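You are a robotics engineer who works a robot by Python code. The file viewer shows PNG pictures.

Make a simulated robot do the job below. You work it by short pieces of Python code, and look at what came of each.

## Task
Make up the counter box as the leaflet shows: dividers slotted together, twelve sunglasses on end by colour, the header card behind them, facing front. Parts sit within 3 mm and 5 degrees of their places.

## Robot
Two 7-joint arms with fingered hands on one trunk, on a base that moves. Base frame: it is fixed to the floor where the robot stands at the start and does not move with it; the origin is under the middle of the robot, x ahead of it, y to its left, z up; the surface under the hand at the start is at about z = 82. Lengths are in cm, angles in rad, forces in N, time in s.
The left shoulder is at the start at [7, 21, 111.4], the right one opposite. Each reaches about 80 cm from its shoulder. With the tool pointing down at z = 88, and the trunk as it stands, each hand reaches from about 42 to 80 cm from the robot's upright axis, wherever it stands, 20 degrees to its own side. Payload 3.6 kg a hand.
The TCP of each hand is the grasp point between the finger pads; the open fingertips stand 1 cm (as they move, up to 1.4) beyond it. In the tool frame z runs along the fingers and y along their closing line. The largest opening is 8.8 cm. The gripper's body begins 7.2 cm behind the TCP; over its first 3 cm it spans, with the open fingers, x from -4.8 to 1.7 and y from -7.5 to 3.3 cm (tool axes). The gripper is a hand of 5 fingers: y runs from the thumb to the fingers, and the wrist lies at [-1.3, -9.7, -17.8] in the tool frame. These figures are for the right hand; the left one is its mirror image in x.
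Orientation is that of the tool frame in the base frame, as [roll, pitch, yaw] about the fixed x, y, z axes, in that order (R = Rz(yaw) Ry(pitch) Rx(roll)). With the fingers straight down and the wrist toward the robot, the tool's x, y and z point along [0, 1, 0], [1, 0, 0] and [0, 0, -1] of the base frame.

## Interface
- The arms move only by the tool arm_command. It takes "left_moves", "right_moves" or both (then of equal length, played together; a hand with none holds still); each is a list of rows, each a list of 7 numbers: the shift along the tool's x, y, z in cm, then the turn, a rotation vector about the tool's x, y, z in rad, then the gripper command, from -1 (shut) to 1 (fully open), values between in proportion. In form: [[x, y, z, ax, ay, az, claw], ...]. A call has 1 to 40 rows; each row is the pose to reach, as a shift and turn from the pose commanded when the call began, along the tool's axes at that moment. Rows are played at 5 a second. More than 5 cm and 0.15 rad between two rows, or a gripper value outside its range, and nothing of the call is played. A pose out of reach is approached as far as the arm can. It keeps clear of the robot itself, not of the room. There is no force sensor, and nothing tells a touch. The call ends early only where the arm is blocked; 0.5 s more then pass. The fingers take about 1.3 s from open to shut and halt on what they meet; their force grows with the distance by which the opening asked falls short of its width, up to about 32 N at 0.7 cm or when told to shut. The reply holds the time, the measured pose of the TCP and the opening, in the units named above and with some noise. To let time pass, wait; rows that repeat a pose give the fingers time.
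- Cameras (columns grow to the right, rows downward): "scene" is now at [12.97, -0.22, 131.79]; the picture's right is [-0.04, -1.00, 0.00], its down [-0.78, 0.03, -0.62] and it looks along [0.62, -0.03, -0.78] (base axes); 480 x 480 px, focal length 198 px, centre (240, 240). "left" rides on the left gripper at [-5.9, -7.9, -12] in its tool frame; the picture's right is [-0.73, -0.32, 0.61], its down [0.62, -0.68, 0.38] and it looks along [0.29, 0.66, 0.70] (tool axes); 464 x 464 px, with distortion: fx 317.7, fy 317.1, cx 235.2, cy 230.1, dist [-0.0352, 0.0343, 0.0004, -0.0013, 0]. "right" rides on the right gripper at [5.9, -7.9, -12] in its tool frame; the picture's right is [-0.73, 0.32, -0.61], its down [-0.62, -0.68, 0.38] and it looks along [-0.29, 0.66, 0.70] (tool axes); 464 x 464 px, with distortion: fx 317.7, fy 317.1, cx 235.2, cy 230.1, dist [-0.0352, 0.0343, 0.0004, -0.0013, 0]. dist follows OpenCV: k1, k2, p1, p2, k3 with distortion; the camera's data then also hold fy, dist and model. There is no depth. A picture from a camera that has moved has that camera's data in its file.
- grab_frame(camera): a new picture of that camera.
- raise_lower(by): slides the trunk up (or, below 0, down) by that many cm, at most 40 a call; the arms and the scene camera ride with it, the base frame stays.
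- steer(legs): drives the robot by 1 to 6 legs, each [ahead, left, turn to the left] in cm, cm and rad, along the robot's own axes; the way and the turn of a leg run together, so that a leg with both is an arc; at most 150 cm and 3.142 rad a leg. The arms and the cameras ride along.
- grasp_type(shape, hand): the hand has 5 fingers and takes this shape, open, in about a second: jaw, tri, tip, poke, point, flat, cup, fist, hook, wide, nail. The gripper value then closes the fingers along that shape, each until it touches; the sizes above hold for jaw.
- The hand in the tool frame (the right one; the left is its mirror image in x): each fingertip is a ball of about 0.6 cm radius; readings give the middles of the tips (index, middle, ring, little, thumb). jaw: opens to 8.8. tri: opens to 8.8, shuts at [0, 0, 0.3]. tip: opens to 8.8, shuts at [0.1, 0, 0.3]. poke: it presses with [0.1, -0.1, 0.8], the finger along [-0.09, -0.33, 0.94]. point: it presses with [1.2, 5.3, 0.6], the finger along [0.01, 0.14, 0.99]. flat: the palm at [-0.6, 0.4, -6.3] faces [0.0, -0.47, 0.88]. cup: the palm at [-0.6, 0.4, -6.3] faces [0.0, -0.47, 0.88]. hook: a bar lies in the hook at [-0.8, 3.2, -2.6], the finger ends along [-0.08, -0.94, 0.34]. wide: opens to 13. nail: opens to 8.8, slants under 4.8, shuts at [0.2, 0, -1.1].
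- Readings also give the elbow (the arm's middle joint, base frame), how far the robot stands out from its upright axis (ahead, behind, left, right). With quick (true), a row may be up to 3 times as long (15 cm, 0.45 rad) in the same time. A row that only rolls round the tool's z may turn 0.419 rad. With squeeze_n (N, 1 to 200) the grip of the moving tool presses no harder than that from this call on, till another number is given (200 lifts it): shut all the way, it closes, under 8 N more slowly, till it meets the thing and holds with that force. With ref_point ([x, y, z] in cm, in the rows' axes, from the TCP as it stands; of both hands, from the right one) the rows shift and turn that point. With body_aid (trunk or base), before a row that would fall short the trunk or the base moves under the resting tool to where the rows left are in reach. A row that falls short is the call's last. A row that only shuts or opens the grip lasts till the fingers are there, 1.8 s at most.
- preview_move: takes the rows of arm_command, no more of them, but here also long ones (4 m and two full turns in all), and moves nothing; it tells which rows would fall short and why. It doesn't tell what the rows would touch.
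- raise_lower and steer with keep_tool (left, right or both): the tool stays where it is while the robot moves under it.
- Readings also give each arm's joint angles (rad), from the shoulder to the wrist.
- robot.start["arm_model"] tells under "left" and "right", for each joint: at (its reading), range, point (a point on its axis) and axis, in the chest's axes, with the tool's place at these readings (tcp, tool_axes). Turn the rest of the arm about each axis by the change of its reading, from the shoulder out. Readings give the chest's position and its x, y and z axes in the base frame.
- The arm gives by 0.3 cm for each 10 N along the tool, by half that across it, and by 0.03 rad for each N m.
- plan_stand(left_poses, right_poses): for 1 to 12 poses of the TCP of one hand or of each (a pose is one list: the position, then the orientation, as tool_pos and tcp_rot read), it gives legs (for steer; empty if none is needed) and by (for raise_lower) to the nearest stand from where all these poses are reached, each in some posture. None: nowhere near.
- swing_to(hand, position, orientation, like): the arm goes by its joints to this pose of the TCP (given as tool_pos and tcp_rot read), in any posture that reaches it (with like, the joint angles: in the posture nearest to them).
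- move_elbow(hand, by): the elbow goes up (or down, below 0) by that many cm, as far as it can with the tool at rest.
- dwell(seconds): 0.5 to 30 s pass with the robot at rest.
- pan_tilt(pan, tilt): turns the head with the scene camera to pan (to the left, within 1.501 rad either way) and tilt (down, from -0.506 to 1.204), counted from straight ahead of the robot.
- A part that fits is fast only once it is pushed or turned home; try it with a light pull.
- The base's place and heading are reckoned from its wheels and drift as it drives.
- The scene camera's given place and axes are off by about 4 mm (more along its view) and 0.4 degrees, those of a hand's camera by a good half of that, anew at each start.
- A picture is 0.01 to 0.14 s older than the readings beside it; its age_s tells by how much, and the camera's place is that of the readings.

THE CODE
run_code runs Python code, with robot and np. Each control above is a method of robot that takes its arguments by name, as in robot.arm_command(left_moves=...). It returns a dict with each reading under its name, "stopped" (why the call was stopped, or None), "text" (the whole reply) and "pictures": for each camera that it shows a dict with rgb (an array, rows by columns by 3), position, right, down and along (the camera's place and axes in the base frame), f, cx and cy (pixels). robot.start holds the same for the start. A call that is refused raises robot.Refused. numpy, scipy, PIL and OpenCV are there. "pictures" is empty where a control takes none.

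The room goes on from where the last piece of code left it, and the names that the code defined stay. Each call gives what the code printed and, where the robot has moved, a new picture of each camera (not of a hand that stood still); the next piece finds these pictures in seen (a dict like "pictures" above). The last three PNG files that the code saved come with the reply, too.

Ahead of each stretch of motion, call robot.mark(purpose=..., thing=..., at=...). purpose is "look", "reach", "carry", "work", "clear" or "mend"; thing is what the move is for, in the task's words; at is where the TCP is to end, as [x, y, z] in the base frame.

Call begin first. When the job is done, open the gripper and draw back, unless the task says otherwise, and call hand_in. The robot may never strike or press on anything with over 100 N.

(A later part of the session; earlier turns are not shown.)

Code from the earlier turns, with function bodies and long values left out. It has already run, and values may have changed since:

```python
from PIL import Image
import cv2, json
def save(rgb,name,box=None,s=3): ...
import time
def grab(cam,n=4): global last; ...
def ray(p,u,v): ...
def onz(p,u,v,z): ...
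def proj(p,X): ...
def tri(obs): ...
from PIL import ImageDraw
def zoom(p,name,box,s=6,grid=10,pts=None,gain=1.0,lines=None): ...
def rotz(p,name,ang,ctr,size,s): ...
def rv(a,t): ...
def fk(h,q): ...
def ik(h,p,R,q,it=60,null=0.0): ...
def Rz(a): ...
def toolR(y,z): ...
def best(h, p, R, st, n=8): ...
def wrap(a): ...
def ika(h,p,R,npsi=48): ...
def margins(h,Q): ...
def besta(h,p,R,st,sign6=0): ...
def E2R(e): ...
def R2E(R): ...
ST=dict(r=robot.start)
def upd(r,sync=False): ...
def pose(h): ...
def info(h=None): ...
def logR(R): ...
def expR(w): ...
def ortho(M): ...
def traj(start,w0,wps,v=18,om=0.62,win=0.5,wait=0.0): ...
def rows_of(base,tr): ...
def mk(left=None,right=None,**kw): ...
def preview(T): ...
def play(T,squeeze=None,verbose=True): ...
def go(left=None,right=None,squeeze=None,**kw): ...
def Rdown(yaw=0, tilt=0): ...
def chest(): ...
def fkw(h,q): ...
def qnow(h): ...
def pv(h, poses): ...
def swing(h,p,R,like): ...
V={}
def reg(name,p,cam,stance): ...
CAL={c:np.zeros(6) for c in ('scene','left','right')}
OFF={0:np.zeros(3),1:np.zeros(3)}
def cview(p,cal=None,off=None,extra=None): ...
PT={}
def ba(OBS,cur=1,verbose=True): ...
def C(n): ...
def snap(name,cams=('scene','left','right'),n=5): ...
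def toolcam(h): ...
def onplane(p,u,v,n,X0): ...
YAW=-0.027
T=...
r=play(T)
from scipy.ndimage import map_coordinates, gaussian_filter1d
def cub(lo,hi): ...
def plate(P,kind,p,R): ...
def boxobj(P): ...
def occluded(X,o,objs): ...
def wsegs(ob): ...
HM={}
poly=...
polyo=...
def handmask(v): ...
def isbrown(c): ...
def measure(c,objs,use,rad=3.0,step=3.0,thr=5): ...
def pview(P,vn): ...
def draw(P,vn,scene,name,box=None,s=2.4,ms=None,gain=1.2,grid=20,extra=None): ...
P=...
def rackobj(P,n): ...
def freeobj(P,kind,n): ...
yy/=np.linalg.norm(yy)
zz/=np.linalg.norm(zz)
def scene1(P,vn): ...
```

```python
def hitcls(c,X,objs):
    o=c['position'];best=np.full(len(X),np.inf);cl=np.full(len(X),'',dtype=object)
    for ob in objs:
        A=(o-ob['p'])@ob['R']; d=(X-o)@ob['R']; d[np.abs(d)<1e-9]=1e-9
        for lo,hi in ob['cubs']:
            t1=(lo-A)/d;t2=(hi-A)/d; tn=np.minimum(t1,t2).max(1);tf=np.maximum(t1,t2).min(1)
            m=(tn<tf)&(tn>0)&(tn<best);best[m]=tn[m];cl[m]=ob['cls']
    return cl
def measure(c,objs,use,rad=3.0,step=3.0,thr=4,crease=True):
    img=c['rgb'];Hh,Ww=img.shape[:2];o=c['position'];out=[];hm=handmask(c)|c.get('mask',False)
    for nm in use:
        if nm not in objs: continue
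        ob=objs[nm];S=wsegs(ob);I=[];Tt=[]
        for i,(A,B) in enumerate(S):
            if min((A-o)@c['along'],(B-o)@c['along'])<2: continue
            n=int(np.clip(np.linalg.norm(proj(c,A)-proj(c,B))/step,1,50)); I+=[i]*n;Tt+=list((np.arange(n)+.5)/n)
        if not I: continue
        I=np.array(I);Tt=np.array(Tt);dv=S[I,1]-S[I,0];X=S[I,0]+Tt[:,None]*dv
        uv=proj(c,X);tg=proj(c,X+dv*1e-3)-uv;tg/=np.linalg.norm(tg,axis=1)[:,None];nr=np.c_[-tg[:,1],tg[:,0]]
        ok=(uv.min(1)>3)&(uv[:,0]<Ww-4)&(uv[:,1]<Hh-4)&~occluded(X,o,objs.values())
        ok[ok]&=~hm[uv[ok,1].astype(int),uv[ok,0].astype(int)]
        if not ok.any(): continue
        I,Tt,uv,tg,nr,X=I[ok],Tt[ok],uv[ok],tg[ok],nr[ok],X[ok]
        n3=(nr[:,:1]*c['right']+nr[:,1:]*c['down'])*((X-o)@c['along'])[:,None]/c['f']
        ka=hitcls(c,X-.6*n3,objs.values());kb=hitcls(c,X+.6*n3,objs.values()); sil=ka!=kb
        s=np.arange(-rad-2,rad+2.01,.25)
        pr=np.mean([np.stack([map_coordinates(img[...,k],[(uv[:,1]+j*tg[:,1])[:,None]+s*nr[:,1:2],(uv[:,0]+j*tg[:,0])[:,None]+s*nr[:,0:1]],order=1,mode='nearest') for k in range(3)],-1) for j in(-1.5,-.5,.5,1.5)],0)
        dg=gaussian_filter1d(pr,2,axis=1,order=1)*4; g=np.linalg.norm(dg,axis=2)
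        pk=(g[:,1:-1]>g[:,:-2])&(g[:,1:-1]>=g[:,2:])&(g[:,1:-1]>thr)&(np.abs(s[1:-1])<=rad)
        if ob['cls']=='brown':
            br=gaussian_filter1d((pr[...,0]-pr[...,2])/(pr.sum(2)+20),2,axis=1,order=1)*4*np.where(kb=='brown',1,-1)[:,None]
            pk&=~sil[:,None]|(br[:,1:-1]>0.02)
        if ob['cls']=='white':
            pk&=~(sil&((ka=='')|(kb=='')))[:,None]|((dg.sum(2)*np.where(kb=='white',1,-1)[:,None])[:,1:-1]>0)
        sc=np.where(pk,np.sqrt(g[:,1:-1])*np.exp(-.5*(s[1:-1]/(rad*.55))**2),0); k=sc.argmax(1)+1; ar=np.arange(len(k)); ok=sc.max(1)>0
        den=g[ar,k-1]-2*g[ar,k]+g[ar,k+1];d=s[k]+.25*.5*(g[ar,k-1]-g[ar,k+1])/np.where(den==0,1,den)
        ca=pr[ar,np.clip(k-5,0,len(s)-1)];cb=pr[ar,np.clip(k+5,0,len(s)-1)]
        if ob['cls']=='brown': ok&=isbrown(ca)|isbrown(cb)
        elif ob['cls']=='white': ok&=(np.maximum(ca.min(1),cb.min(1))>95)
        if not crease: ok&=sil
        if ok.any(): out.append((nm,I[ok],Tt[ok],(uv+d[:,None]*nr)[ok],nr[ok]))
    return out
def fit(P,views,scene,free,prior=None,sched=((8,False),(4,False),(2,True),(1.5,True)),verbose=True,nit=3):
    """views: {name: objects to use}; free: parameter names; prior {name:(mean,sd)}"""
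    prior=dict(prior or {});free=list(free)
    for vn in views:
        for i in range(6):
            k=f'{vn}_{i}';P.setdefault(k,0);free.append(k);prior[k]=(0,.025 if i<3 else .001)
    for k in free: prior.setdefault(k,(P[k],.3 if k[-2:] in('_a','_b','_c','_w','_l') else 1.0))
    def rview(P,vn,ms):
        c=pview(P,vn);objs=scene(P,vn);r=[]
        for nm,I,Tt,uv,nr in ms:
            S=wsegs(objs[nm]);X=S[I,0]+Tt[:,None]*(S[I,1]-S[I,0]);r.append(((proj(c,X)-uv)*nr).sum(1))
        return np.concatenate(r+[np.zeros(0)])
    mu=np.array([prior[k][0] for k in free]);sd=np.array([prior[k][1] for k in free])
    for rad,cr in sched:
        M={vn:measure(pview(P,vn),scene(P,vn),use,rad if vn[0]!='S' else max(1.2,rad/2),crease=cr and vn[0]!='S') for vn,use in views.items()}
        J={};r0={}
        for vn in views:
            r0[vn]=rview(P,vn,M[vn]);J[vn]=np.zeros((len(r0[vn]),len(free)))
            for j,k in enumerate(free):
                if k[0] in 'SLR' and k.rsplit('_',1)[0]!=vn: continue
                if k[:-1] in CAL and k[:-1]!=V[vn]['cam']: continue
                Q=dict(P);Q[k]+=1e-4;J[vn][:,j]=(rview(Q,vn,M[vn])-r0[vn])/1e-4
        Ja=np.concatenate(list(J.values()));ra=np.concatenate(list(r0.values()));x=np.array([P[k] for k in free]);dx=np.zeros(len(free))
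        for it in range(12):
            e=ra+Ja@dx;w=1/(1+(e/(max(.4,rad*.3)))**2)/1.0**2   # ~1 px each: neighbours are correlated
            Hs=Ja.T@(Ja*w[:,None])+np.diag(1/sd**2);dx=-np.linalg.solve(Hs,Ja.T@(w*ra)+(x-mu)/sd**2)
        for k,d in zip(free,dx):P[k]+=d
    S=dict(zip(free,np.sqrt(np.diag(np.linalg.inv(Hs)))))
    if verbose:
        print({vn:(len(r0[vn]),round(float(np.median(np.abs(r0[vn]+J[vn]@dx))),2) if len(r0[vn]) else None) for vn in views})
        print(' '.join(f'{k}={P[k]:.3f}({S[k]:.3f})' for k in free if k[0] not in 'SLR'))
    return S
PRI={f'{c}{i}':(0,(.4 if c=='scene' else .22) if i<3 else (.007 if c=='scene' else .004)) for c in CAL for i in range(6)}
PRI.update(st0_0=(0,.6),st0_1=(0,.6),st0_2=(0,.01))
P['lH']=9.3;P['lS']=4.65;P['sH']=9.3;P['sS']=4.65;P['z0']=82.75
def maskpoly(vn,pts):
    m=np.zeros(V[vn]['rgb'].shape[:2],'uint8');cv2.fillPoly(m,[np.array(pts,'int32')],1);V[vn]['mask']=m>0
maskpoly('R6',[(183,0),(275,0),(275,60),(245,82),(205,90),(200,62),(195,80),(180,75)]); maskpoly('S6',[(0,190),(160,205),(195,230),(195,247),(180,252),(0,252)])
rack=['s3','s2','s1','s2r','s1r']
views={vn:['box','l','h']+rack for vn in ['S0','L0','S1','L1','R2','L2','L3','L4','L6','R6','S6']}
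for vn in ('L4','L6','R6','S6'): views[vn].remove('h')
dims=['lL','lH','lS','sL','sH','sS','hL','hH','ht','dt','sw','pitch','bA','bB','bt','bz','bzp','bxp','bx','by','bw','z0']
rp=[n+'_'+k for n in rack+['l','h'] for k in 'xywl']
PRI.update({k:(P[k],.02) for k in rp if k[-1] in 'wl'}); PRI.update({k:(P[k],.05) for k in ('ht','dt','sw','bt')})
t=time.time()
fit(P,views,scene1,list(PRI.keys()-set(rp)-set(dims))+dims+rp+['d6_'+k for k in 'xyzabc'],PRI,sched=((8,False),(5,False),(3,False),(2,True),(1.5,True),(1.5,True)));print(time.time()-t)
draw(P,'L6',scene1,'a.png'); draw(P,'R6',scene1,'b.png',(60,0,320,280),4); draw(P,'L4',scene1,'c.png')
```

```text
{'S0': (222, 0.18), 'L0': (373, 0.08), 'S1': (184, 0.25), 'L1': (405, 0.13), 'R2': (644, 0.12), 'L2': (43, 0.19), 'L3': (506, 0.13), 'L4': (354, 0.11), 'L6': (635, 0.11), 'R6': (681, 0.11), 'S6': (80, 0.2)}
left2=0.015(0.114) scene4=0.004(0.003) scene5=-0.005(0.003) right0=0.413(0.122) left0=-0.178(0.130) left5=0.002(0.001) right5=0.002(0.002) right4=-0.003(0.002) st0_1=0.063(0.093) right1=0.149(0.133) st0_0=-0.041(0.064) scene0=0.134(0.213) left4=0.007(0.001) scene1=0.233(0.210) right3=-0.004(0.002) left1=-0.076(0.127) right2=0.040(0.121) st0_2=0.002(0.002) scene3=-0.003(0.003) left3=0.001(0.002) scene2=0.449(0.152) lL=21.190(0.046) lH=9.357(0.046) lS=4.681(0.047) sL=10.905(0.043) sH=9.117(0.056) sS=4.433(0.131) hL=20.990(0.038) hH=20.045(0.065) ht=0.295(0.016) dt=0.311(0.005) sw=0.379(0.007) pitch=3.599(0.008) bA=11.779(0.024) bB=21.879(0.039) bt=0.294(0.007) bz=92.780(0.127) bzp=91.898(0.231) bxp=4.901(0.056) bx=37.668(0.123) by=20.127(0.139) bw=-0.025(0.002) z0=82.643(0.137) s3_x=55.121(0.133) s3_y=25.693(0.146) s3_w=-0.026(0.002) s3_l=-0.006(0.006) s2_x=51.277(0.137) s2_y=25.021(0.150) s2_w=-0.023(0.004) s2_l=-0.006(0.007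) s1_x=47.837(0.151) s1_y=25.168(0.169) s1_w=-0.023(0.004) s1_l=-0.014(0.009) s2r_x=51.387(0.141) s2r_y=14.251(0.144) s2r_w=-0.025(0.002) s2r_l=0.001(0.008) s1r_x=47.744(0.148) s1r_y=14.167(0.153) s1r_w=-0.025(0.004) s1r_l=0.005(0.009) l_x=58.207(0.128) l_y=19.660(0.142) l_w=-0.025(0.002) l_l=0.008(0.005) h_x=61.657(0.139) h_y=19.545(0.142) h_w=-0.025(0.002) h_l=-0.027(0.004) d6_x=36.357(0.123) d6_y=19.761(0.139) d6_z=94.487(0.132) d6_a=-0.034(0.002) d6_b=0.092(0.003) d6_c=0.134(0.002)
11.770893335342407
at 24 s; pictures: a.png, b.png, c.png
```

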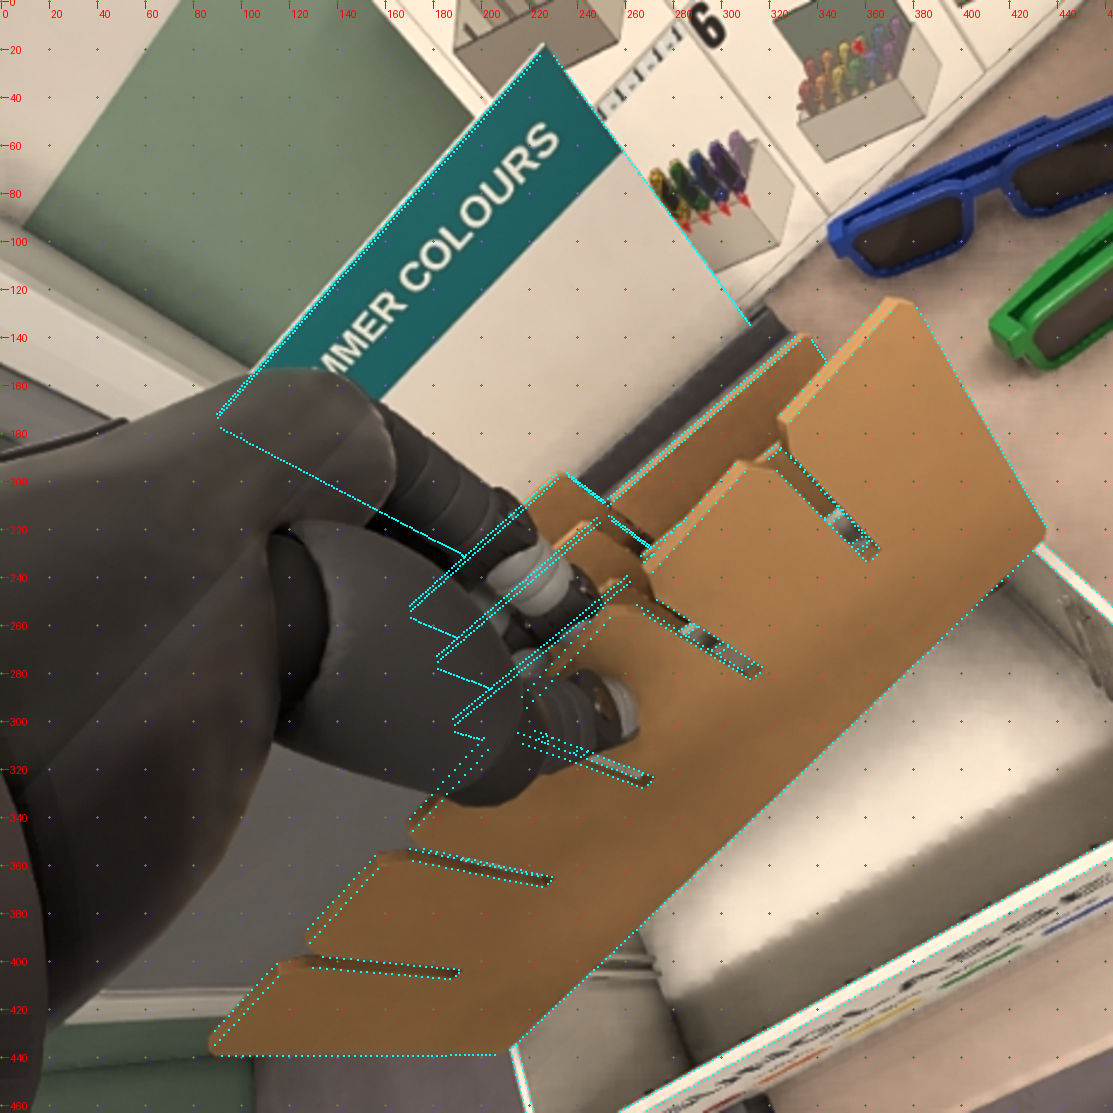

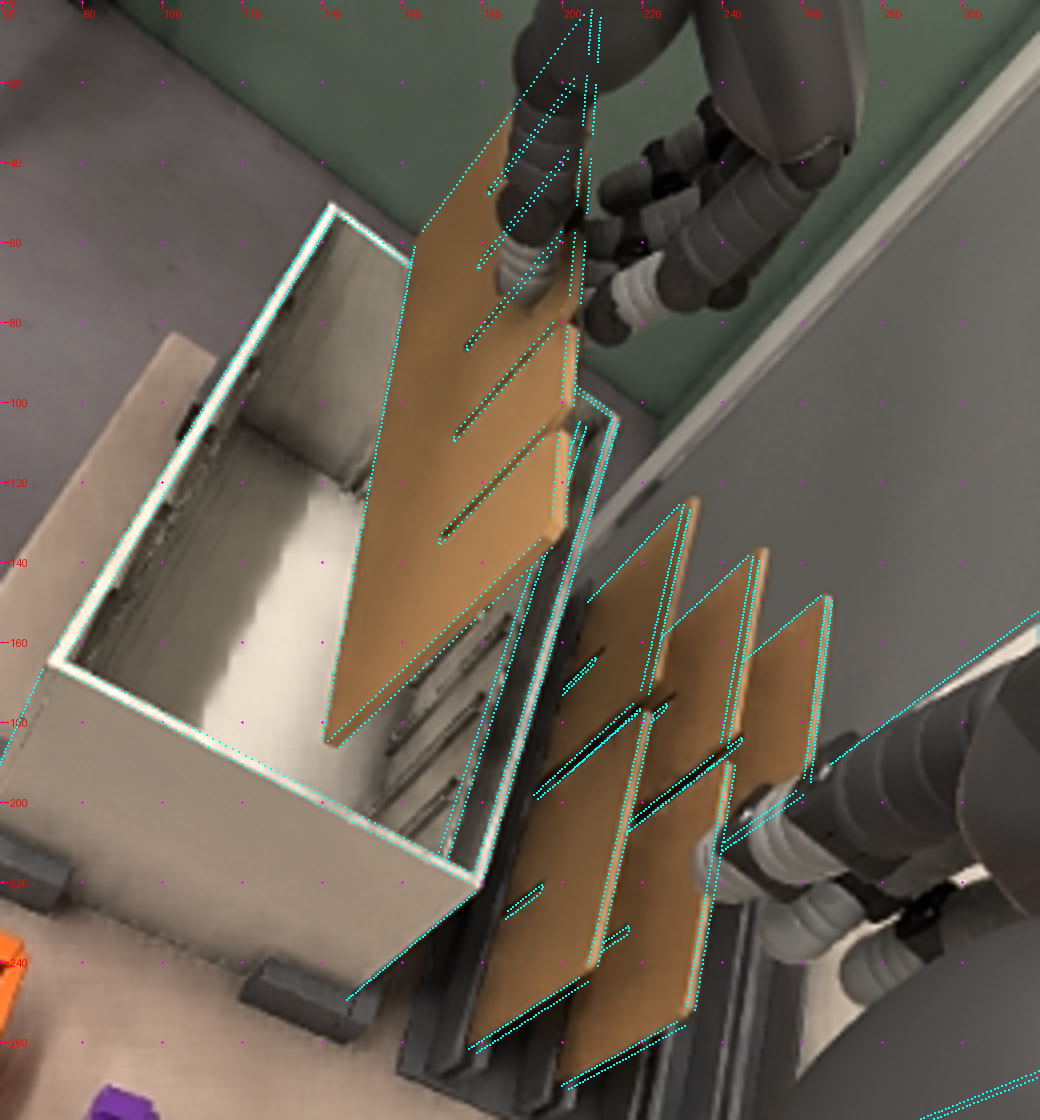

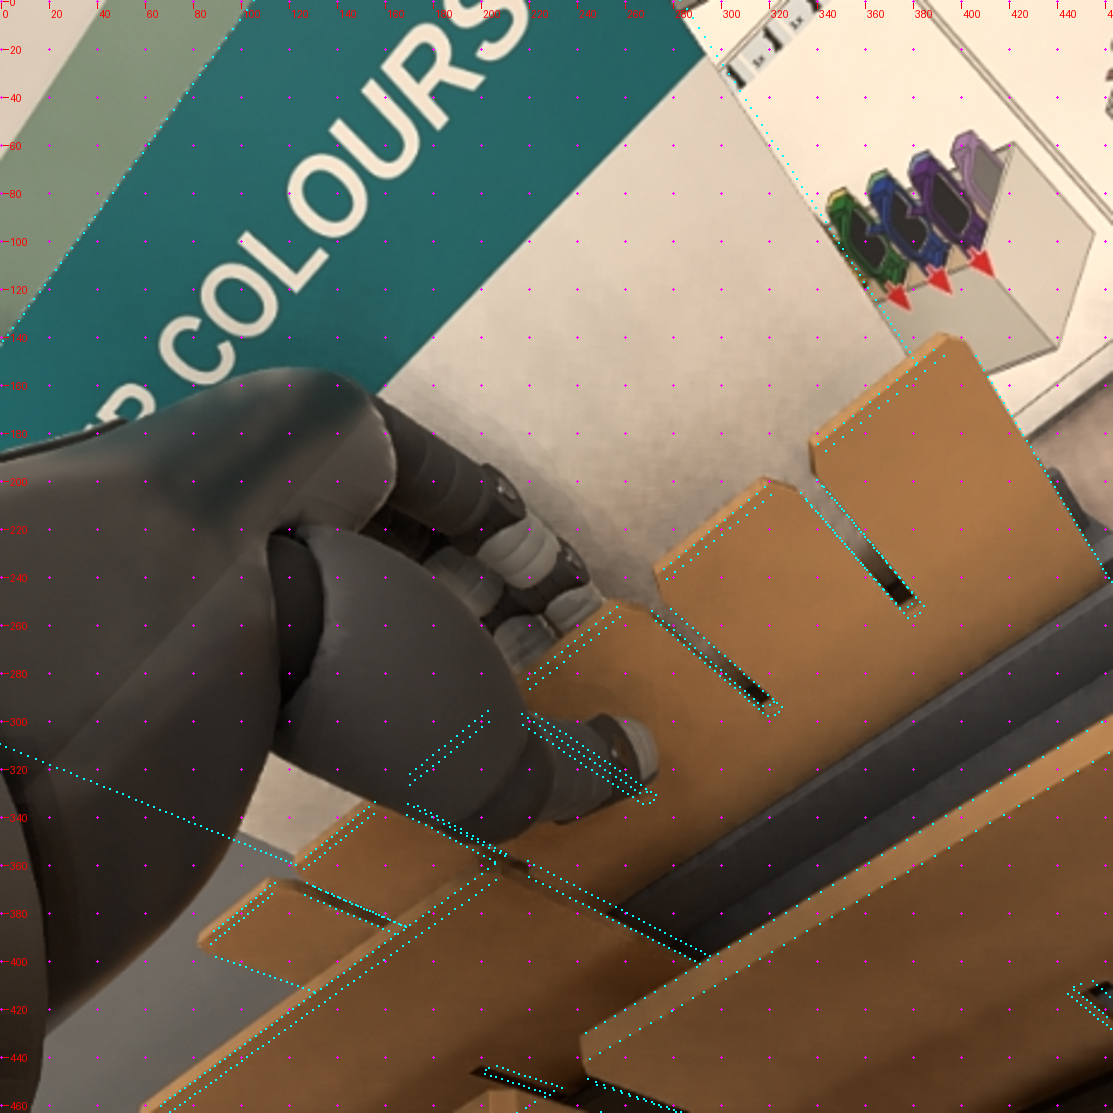

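```python
def scene1(P,vn):
    P=dict(P);P['sH']=P['lH']
    o=dict(box=boxobj(P))
    for n in ('s3','s2','s1','s2r','s1r','h'): o[n]=rackobj(P,n)
    o['l']=freeobj(P,'l','d6') if vn[1:]=='6' else rackobj(P,'l')
    o['rails']=dict(p=np.array([P['s1_x'],P['l_y']+.3,0]),R=Rz(-.027),segs=np.zeros((0,2,3)),cubs=[cub([-1,-12,82],[14.5,12,84.9])],cls='')
    return o
P.update(sL=10.3,sS=4.68,z0=82.8,s3_x=54.95,s3_y=25.45,s2_x=51.45,s2_y=25.5,s1_x=47.95,s1_y=25.65,s2r_x=51.25,s2r_y=14.05,s1r_x=47.72,s1r_y=14.1)
for n in rack+['l']: P[n+'_l']=0;P[n+'_w']=-.025
for k in list(P):
    if k[0] in 'SLR': P[k]=0
PRI.update({k:(-.025,.003) for k in rp if k[-1]=='w'}); PRI.update(sL=(10.3,.03),z0=(82.8,.3))
dims=[d for d in dims if d!='sH']; calk=[f'{c}{i}' for c in CAL for i in range(6)]; d6=['d6_'+k for k in 'xyzabc']
fit(P,views,scene1,rp+['z0'],PRI,sched=((5,False),(4,False),(3,False)))
PRI['sL']=(10.3,.2)
fit(P,views,scene1,calk+['st0_0','st0_1','st0_2']+dims+rp+d6,PRI,sched=((3,False),(2,False),(2,True),(1.5,True),(1.5,True)))
draw(P,'L3',scene1,'a.png',(140,190,464,464),3.5); draw(P,'R6',scene1,'b.png',(60,0,320,280),4); draw(P,'L4',scene1,'c.png')
```

```text
{'S0': (209, 0.16), 'L0': (273, 0.14), 'S1': (196, 0.23), 'L1': (244, 0.22), 'R2': (273, 0.13), 'L2': (32, 0.1), 'L3': (256, 0.22), 'L4': (205, 0.17), 'L6': (324, 0.1), 'R6': (319, 0.17), 'S6': (80, 0.21)}
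s3_x=54.841(0.087) s3_y=25.507(0.027) s3_w=-0.025(0.002) s3_l=0.002(0.010) s2_x=51.882(0.060) s2_y=25.494(0.044) s2_w=-0.021(0.002) s2_l=-0.057(0.007) s1_x=48.020(0.085) s1_y=25.527(0.044) s1_w=-0.022(0.003) s1_l=-0.021(0.009) s2r_x=50.800(0.086) s2r_y=14.024(0.031) s2r_w=-0.024(0.003) s2r_l=0.045(0.010) s1r_x=47.326(0.141) s1r_y=14.155(0.112) s1r_w=-0.024(0.003) s1r_l=0.002(0.015) l_x=58.209(0.043) l_y=19.640(0.016) l_w=-0.025(0.001) l_l=0.001(0.005) h_x=61.595(0.052) h_y=19.534(0.016) h_w=-0.026(0.002) h_l=-0.027(0.003) z0=82.620(0.018)
{'S0': (219, 0.15), 'L0': (286, 0.07), 'S1': (183, 0.22), 'L1': (362, 0.12), 'R2': (633, 0.12), 'L2': (42, 0.13), 'L3': (497, 0.15), 'L4': (360, 0.14), 'L6': (630, 0.13), 'R6': (663, 0.11), 'S6': (82, 0.2)}
scene0=0.132(0.213) scene1=0.408(0.209) scene2=0.434(0.151) scene3=-0.001(0.003) scene4=0.004(0.003) scene5=-0.005(0.002) left0=-0.148(0.127) left1=-0.025(0.124) left2=0.003(0.112) left3=0.005(0.001) left4=0.005(0.001) left5=0.001(0.001) right0=0.358(0.120) right1=0.156(0.133) right2=0.053(0.120) right3=-0.005(0.002) right4=-0.002(0.002) right5=0.002(0.002) st0_0=0.106(0.065) st0_1=0.029(0.095) st0_2=0.002(0.002) lL=21.249(0.046) lH=9.370(0.046) lS=4.680(0.047) sL=10.607(0.037) sS=4.663(0.096) hL=20.944(0.041) hH=20.081(0.063) ht=0.262(0.020) dt=0.308(0.005) sw=0.380(0.007) pitch=3.609(0.008) bA=11.769(0.024) bB=21.882(0.040) bt=0.294(0.007) bz=92.753(0.118) bzp=91.603(0.211) bxp=4.984(0.051) bx=37.693(0.121) by=20.101(0.139) bw=-0.025(0.001) z0=82.606(0.125) s3_x=55.085(0.131) s3_y=25.453(0.144) s3_w=-0.024(0.002) s3_l=-0.013(0.006) s2_x=51.710(0.136) s2_y=25.358(0.147) s2_w=-0.024(0.002) s2_l=-0.029(0.007) s1_x=47.842(0.141) s1_y=25.456(0.147) s1_w=-0.025(0.002) s1_l=0.011(0.008) s2r_x=51.162(0.134) s2r_y=14.067(0.139) s2r_w=-0.026(0.002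) s2r_l=0.011(0.007) s1r_x=47.455(0.165) s1r_y=14.099(0.175) s1r_w=-0.025(0.003) s1r_l=-0.009(0.012) l_x=58.307(0.125) l_y=19.675(0.141) l_w=-0.026(0.001) l_l=0.002(0.005) h_x=61.609(0.139) h_y=19.514(0.141) h_w=-0.024(0.002) h_l=-0.024(0.004) d6_x=36.392(0.121) d6_y=19.761(0.139) d6_z=94.435(0.122) d6_a=-0.035(0.002) d6_b=0.089(0.003) d6_c=0.133(0.001)
at 24 s; pictures: a.png, b.png, c.png
```

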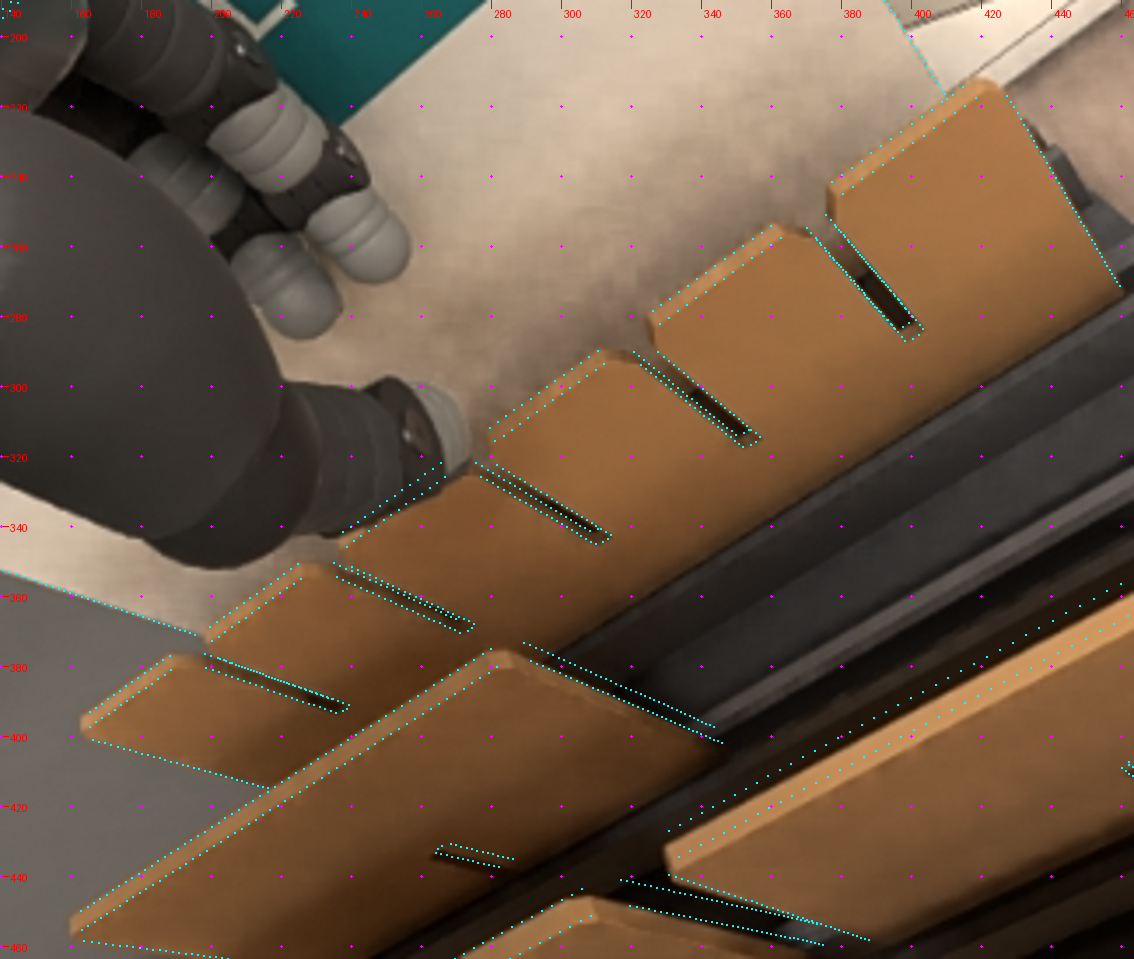

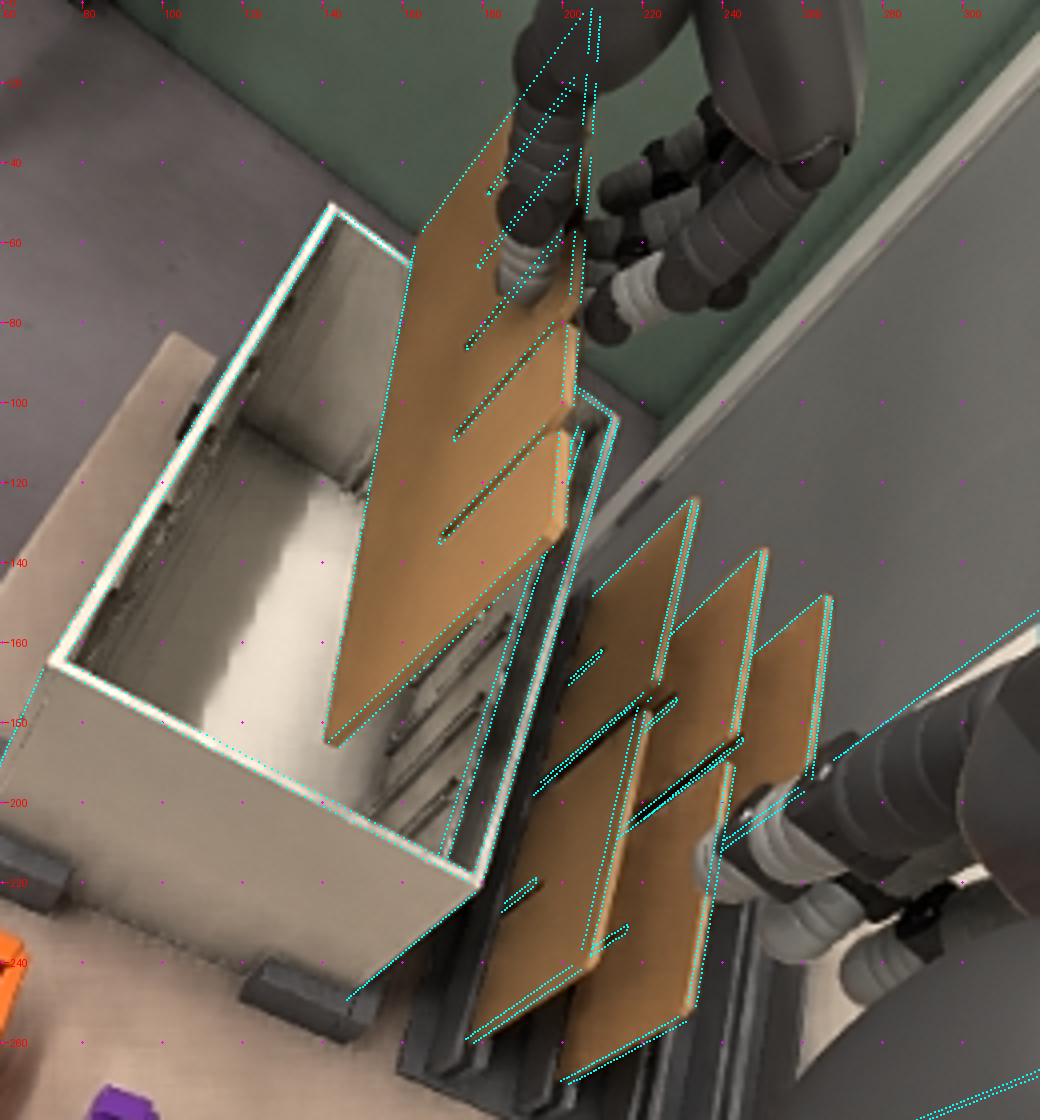

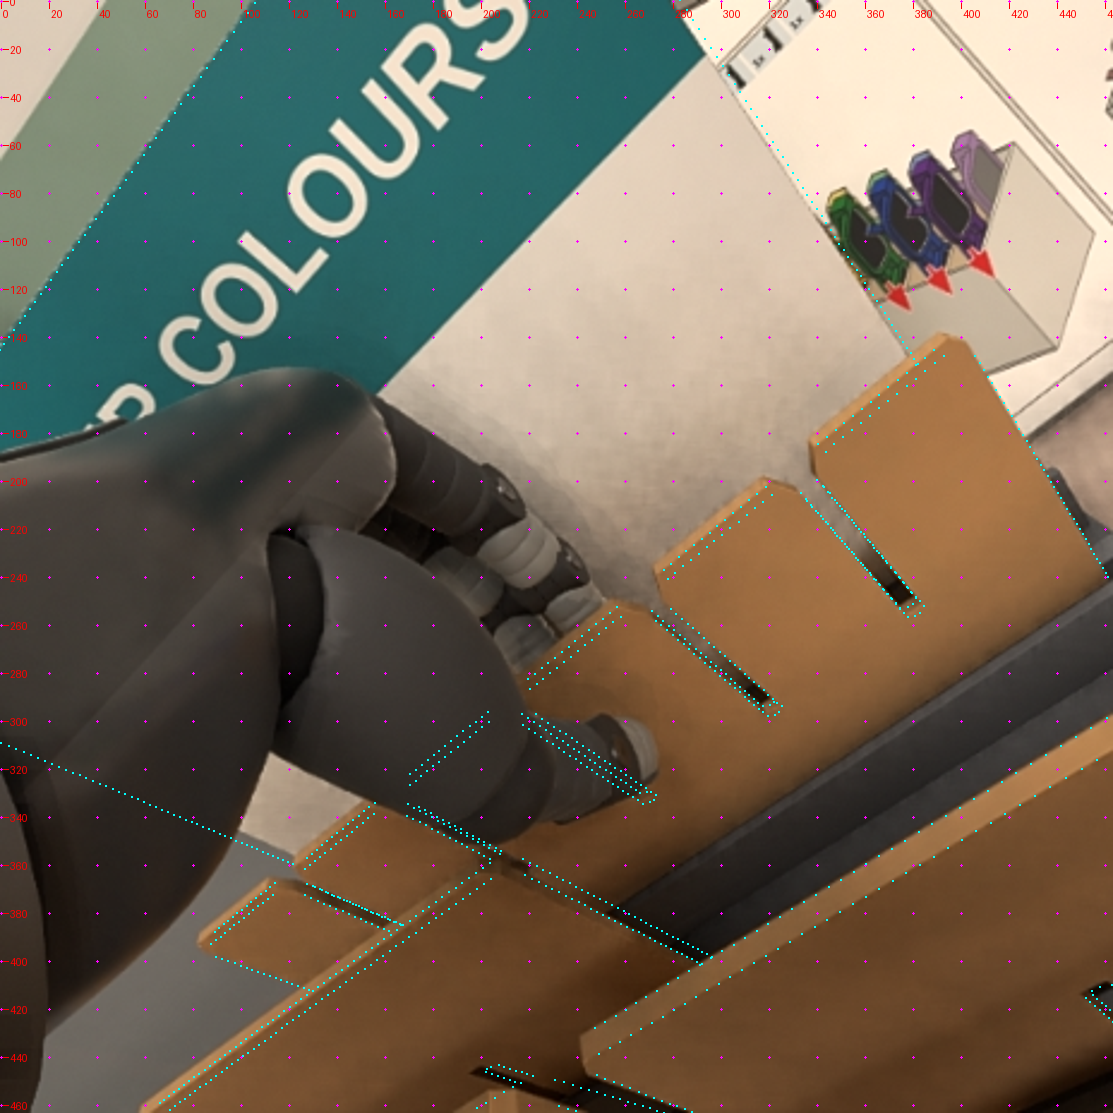

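```python
for i in range(4):
    p=robot.grab_frame(camera='left')['pictures']['left']; print(p['position'],p['along'])
print(V['L6']['pose_left'][0]+V['L6']['pose_left'][1]@[-5.9,-7.9,-12])
def rect(c,O,U,Wv,nu,nv,s,name=None,gain=1.2,norm=False):
    """picture of a plane: O origin (top left), U right unit, Wv down unit, nu x nv cm, s px per cm"""
    a,b=np.meshgrid((np.arange(int(nu*s))+.5)/s,(np.arange(int(nv*s))+.5)/s)
    X=np.array(O)+a[...,None]*np.array(U)+b[...,None]*np.array(Wv); uv=proj(c,X).astype('float32')
    im=cv2.remap(c['rgb'].astype('float32'),uv[...,0],uv[...,1],cv2.INTER_CUBIC)
    if norm: g=im.mean(2); im=np.repeat(np.clip(128+(g-cv2.GaussianBlur(g,(0,0),s*.6))*5,0,255)[...,None],3,2)/gain
    im=np.clip(im*gain,0,255).astype('uint8')
    if name: Image.fromarray(im).save(name)
    return im
def B2W(x,y,z): return np.array([P['bx'],P['by'],0])+Rz(P['bw'])@[x,y,z]
bX,bY,bZ=Rz(P['bw']).T
yi=P['bB']/2-P['bt']-.1
ims=[rect(pview(P,vn),B2W(-3,s*yi,93.5),bX,-bZ,5,12,60,norm=True) for vn,s in (('R2',1),('L6',1),('L6',-1),('S0',1))]
for im in ims:
    for k in range(5): im[:12,k*60]=(255,0,0)
    for k in range(12): im[k*60,:12]=(255,0,0)
Image.fromarray(np.concatenate(ims,1)).save('a.png')
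zoom(V['L6'],'b.png',(404,200,464,310),9,gain=1.3)
zoom(V['L6'],'c.png',(200,370,310,464),9,gain=1.4)
```

```text
[ 29.04  13.06 114.64] [ 0.6642  0.274  -0.6955]
[ 29.04  13.06 114.64] [ 0.6642  0.274  -0.6955]
[ 29.04  13.06 114.64] [ 0.6642  0.274  -0.6955]
[ 29.04  13.06 114.64] [ 0.6642  0.274  -0.6955]
[ 28.93247162  13.06623585 114.70537174]
at 24 s; pictures: a.png, b.png, c.png
```

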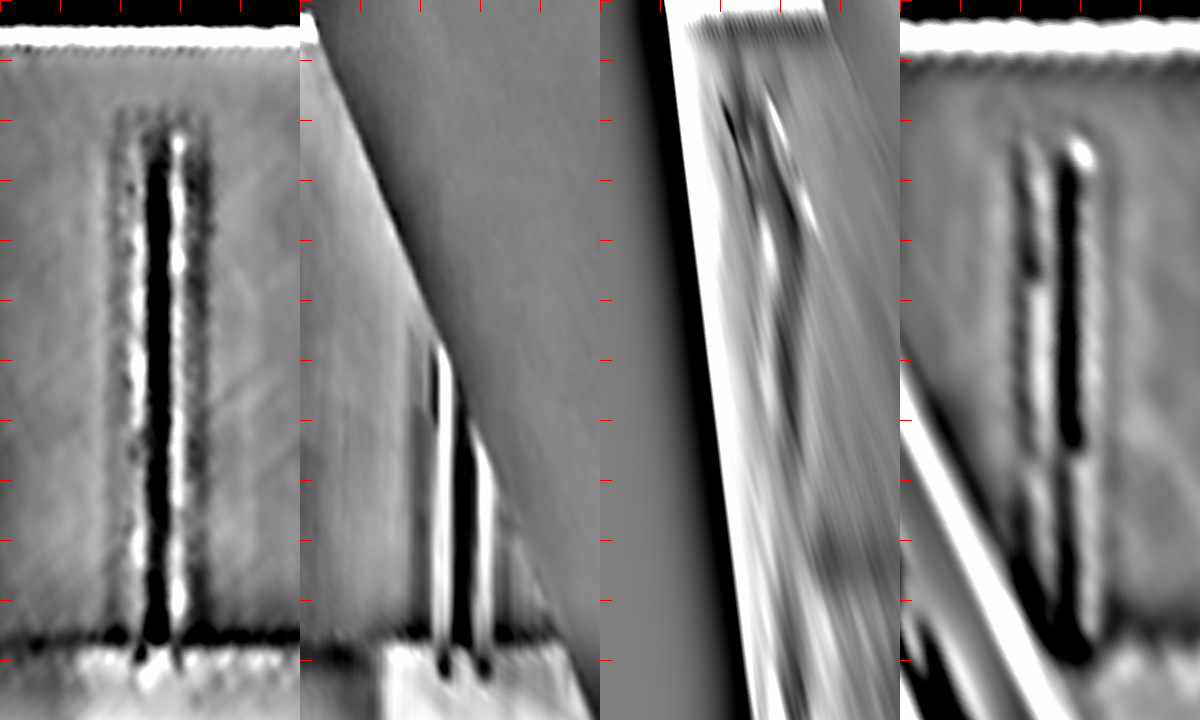

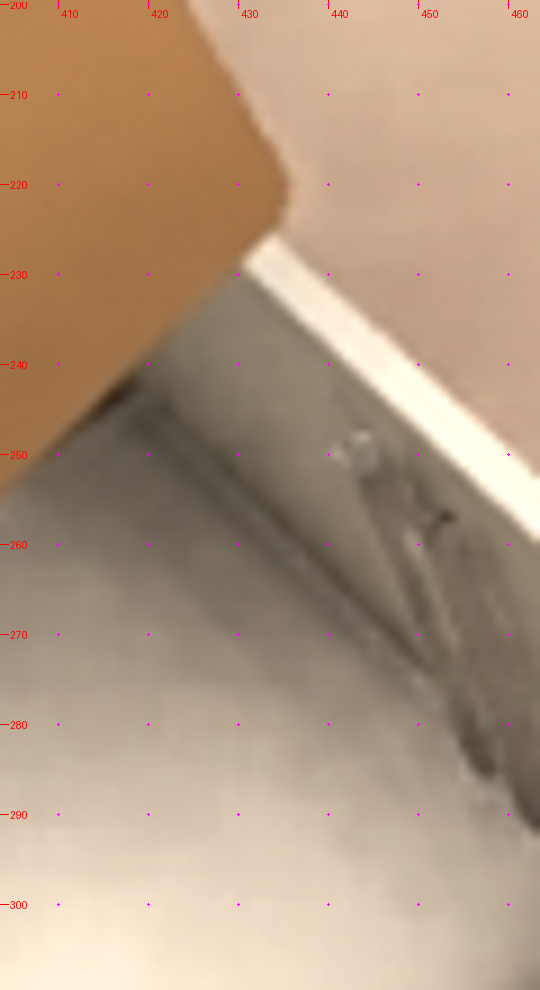

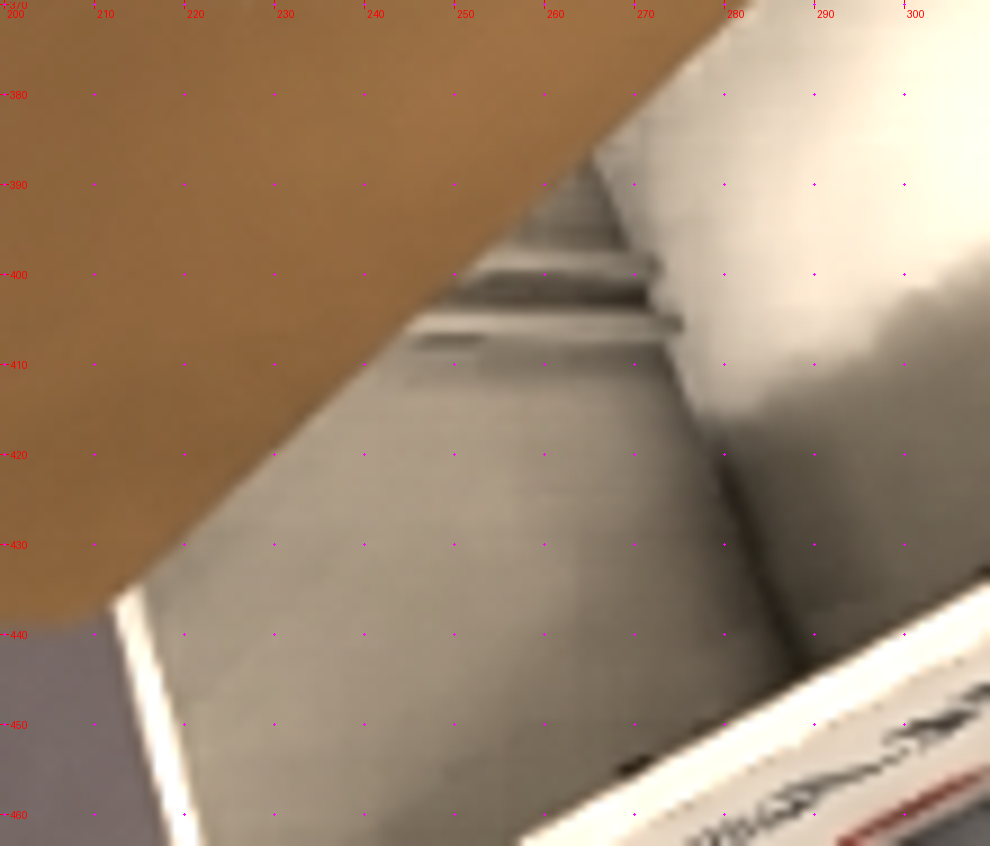

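```python
import inspect
_fit=fit
VS=[.05,.002]
def fit(P,views,scene,free,prior=None,sched=((8,False),(4,False),(2,True),(1.5,True)),verbose=True):
    prior=dict(prior or {});free=list(free)
    for vn in views:
        for i in range(6):
            k=f'{vn}_{i}';P.setdefault(k,0);free.append(k);prior.setdefault(k,(0,VS[0] if i<3 else VS[1]))
    for k in free: prior.setdefault(k,(P[k],.3 if k[-2:] in('_a','_b','_c','_w','_l') else 1.0))
    def rview(P,vn,ms):
        c=pview(P,vn);objs=scene(P,vn);r=[]
        for nm,I,Tt,uv,nr in ms:
            S=wsegs(objs[nm]);X=S[I,0]+Tt[:,None]*(S[I,1]-S[I,0]);r.append(((proj(c,X)-uv)*nr).sum(1))
        return np.concatenate(r+[np.zeros(0)])
    mu=np.array([prior[k][0] for k in free]);sd=np.array([prior[k][1] for k in free])
    for rad,cr in sched:
        M={vn:measure(pview(P,vn),scene(P,vn),use,rad if vn[0]!='S' else max(1.2,rad/2),crease=cr and vn[0]!='S') for vn,use in views.items()}
        J={};r0={}
        for vn in views:
            r0[vn]=rview(P,vn,M[vn]);J[vn]=np.zeros((len(r0[vn]),len(free)))
            for j,k in enumerate(free):
                if k[0] in 'SLR' and k.rsplit('_',1)[0]!=vn: continue
                if k[:-1] in CAL and k[:-1]!=V[vn]['cam']: continue
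                Q=dict(P);Q[k]+=1e-4;J[vn][:,j]=(rview(Q,vn,M[vn])-r0[vn])/1e-4
        Ja=np.concatenate(list(J.values()));ra=np.concatenate(list(r0.values()));x=np.array([P[k] for k in free]);dx=np.zeros(len(free))
        for it in range(12):
            e=ra+Ja@dx;w=1/(1+(e/(max(.4,rad*.3)))**2)
            Hs=Ja.T@(Ja*w[:,None])+np.diag(1/sd**2);dx=-np.linalg.solve(Hs,Ja.T@(w*ra)+(x-mu)/sd**2)
        for k,d in zip(free,dx):P[k]+=d
    S=dict(zip(free,np.sqrt(np.diag(np.linalg.inv(Hs)))))
    if verbose:
        print({vn:(len(r0[vn]),round(float(np.median(np.abs(r0[vn]+J[vn]@dx))),2) if len(r0[vn]) else None) for vn in views})
        print(' '.join(f'{k}={P[k]:.3f}({S[k]:.3f})' for k in free if k[0] not in 'SLR'))
    return S
def vnoise(views):
    for vn in views: print(vn,np.round([P[f'{vn}_{i}'] for i in range(6)],4))
views={vn:['box','l','h'] for vn in ['S0','L0','S1','L1','R2','L2','L3','L6','R6','S6']}
for vn in ('L6','R6','S6'): views[vn].remove('h')
P['sL']=10.3
fit(P,views,scene1,calk+['st0_0','st0_1','st0_2']+[d for d in dims if d[0]!='s' or d=='sw']+[k for k in rp if k[0] in 'lh']+d6,PRI,sched=((3,False),(2,False),(2,True),(1.5,True),(1.5,True)))
vnoise(views)
def getpose(n): return np.array([P[n+'_'+k] for k in 'xyz']),expR([P[n+'_'+k] for k in 'abc'])
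def setpose(n,p,R): P.update(dict(zip([n+'_'+k for k in 'xyzabc'],np.r_[p,logR(R)])))
def inbox(n):
    p,R=getpose(n);Q=Rz(P['bw']);return Q.T@(p-[P['bx'],P['by'],0]),Q.T@R
def hand_for(hp,op,od):
    Q=od[1]@op[1].T; return od[0]+Q@(hp[0]-op[0]),Q@hp[1]
XG=-0.38
print(inbox('d6')[0],logR(inbox('d6')[1]))
od=(B2W(XG,0,93.15),Rz(P['bw'])); hp=hand_for(pose('left'),getpose('d6'),od); print(hp[0],R2E(hp[1]))
go(left=[dict(p=hp[0],R=hp[1],v=5,om=.3)],win=.4); print(ST['r']['left_fingertips'])
snap('7')
```

```text
{'S0': (203, 0.14), 'L0': (275, 0.1), 'S1': (182, 0.15), 'L1': (306, 0.1), 'R2': (412, 0.11), 'L2': (56, 0.22), 'L3': (391, 0.12), 'L6': (542, 0.12), 'R6': (444, 0.09), 'S6': (69, 0.25)}
scene0=0.061(0.230) scene1=0.402(0.232) scene2=0.564(0.182) scene3=-0.002(0.003) scene4=0.004(0.003) scene5=-0.007(0.003) left0=-0.063(0.142) left1=0.095(0.143) left2=-0.128(0.136) left3=0.002(0.002) left4=0.007(0.002) left5=0.002(0.002) right0=0.210(0.142) right1=0.083(0.147) right2=0.025(0.143) right3=-0.004(0.002) right4=-0.003(0.002) right5=0.003(0.002) st0_0=-0.100(0.103) st0_1=0.064(0.134) st0_2=0.001(0.002) lL=21.215(0.073) lH=9.363(0.051) lS=4.671(0.049) hL=20.804(0.051) hH=20.156(0.089) ht=0.025(0.015) dt=0.300(0.007) sw=0.384(0.009) pitch=3.605(0.013) bA=11.742(0.037) bB=21.823(0.059) bt=0.294(0.007) bz=92.780(0.141) bzp=90.854(0.238) bxp=5.213(0.057) bx=37.450(0.150) by=20.062(0.151) bw=-0.024(0.002) z0=82.640(0.156) l_x=58.033(0.166) l_y=19.726(0.159) l_w=-0.026(0.002) l_l=0.003(0.006) h_x=61.174(0.173) h_y=19.532(0.157) h_w=-0.024(0.002) h_l=-0.027(0.004) d6_x=36.156(0.149) d6_y=19.731(0.151) d6_z=94.436(0.144) d6_a=-0.035(0.002) d6_b=0.091(0.003) d6_c=0.133(0.002)
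S0 [-0.006  -0.0053  0.0114  0.0003 -0.0002  0.0001]
L0 [-0.0127 -0.0076 -0.0327  0.      0.0008 -0.    ]
S1 [ 0.0053  0.0089 -0.0003 -0.0003  0.0004 -0.0006]
L1 [ 0.0223  0.0122 -0.0109 -0.0004  0.0026  0.0011]
R2 [-0.0053 -0.0046  0.0099 -0.0001 -0.0005 -0.0003]
L2 [ 0.0089  0.0096 -0.0015 -0.0002 -0.0003  0.0005]
L3 [-0.0283 -0.0236  0.0264  0.001  -0.0005  0.0002]
L6 [ 0.0065  0.0143  0.0121  0.0002 -0.0008 -0.0014]
R6 [ 0.0162  0.0089 -0.0086 -0.0009 -0.0003  0.0009]
S6 [ 0.0016  0.0027 -0.0023 -0.0002  0.0002 -0.0001]
[-1.28555216 -0.36181477 94.43638965] [-0.03589887  0.09034054  0.15778409]
[ 36.96948332  18.78189379 101.42926565] [ 3.051702   -0.04158975  1.3928648 ]
left at [ 36.97  18.8  101.55] err [0.   0.02 0.12] [ 0.006  0.    -0.001] w 0.12 q [1.84, 0.88, -2.18, 2.33, 0.59, -1.1, 1.6]
[[-0.46, 0.55, 0.31], [0.9, 0.4, 0.15], [2.38, 0.19, -0.05], [3.51, 0.36, -0.97], [0.0, -0.61, 0.19]]
at 26 s; pictures: scene, left
```

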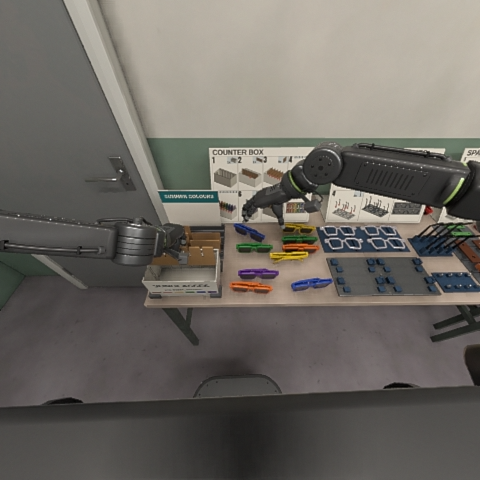

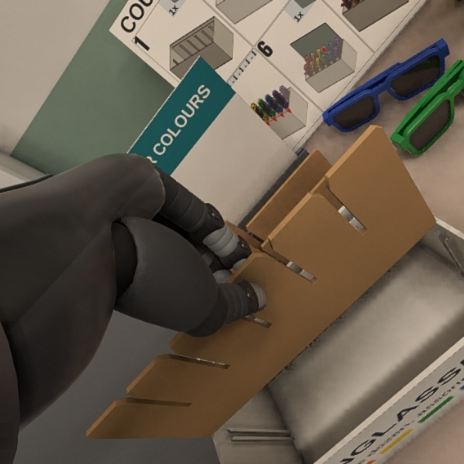

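```python
P.update(ht=.3,bxp=4.97,bzp=91.75,bt=.3,dt=.3)
def carry(n_old,v_old,n_new,h='left'):
    a=V[v_old]['pose_'+h];b=pose(h);p,R=getpose(n_old);Q=b[1]@a[1].T;setpose(n_new,b[0]+Q@(p-a[0]),Q@R)
def keys(n): return [n+'_'+k for k in 'xyzabc']
def sceneL(P,vn): return dict(box=boxobj(P),l=freeobj(P,'l','d'+vn[1:]))
carry('d6','L6','d7'); print('pred',inbox('d7')[0].round(2),logR(inbox('d7')[1]).round(3))
fit(P,{v:['box','l'] for v in('L7','R7')},sceneL,keys('d7'),sched=((4,False),(2,False),(1.5,True),(1.5,True)))
print('meas',inbox('d7')[0].round(2),logR(inbox('d7')[1]).round(3)); vnoise(['L7','R7'])
gl=[B2W(XG+s*.19,sy*10.4,z) for s in(-1,1) for sy in(-1,1) for z in np.arange(83,92.8,.3)]
draw(P,'L7',sceneL,'a.png',(80,110,464,464),3,extra=gl); draw(P,'R7',sceneL,'b.png',(60,20,240,240),5,extra=gl)
```

```text
pred [-3.800e-01  6.000e-02  9.328e+01] [ 0.006  0.    -0.001]
{'L7': (476, 0.11), 'R7': (514, 0.12)}
d7_x=37.045(0.012) d7_y=20.136(0.016) d7_z=93.374(0.027) d7_a=0.004(0.002) d7_b=-0.011(0.002) d7_c=-0.032(0.001)
meas [-4.100e-01  6.000e-02  9.337e+01] [ 0.004 -0.011 -0.008]
L7 [-0.0286 -0.0017  0.0428 -0.0001 -0.0018 -0.0008]
R7 [ 0.0114 -0.0005 -0.013  -0.0009  0.0004  0.0008]
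at 26 s; pictures: a.png, b.png
```

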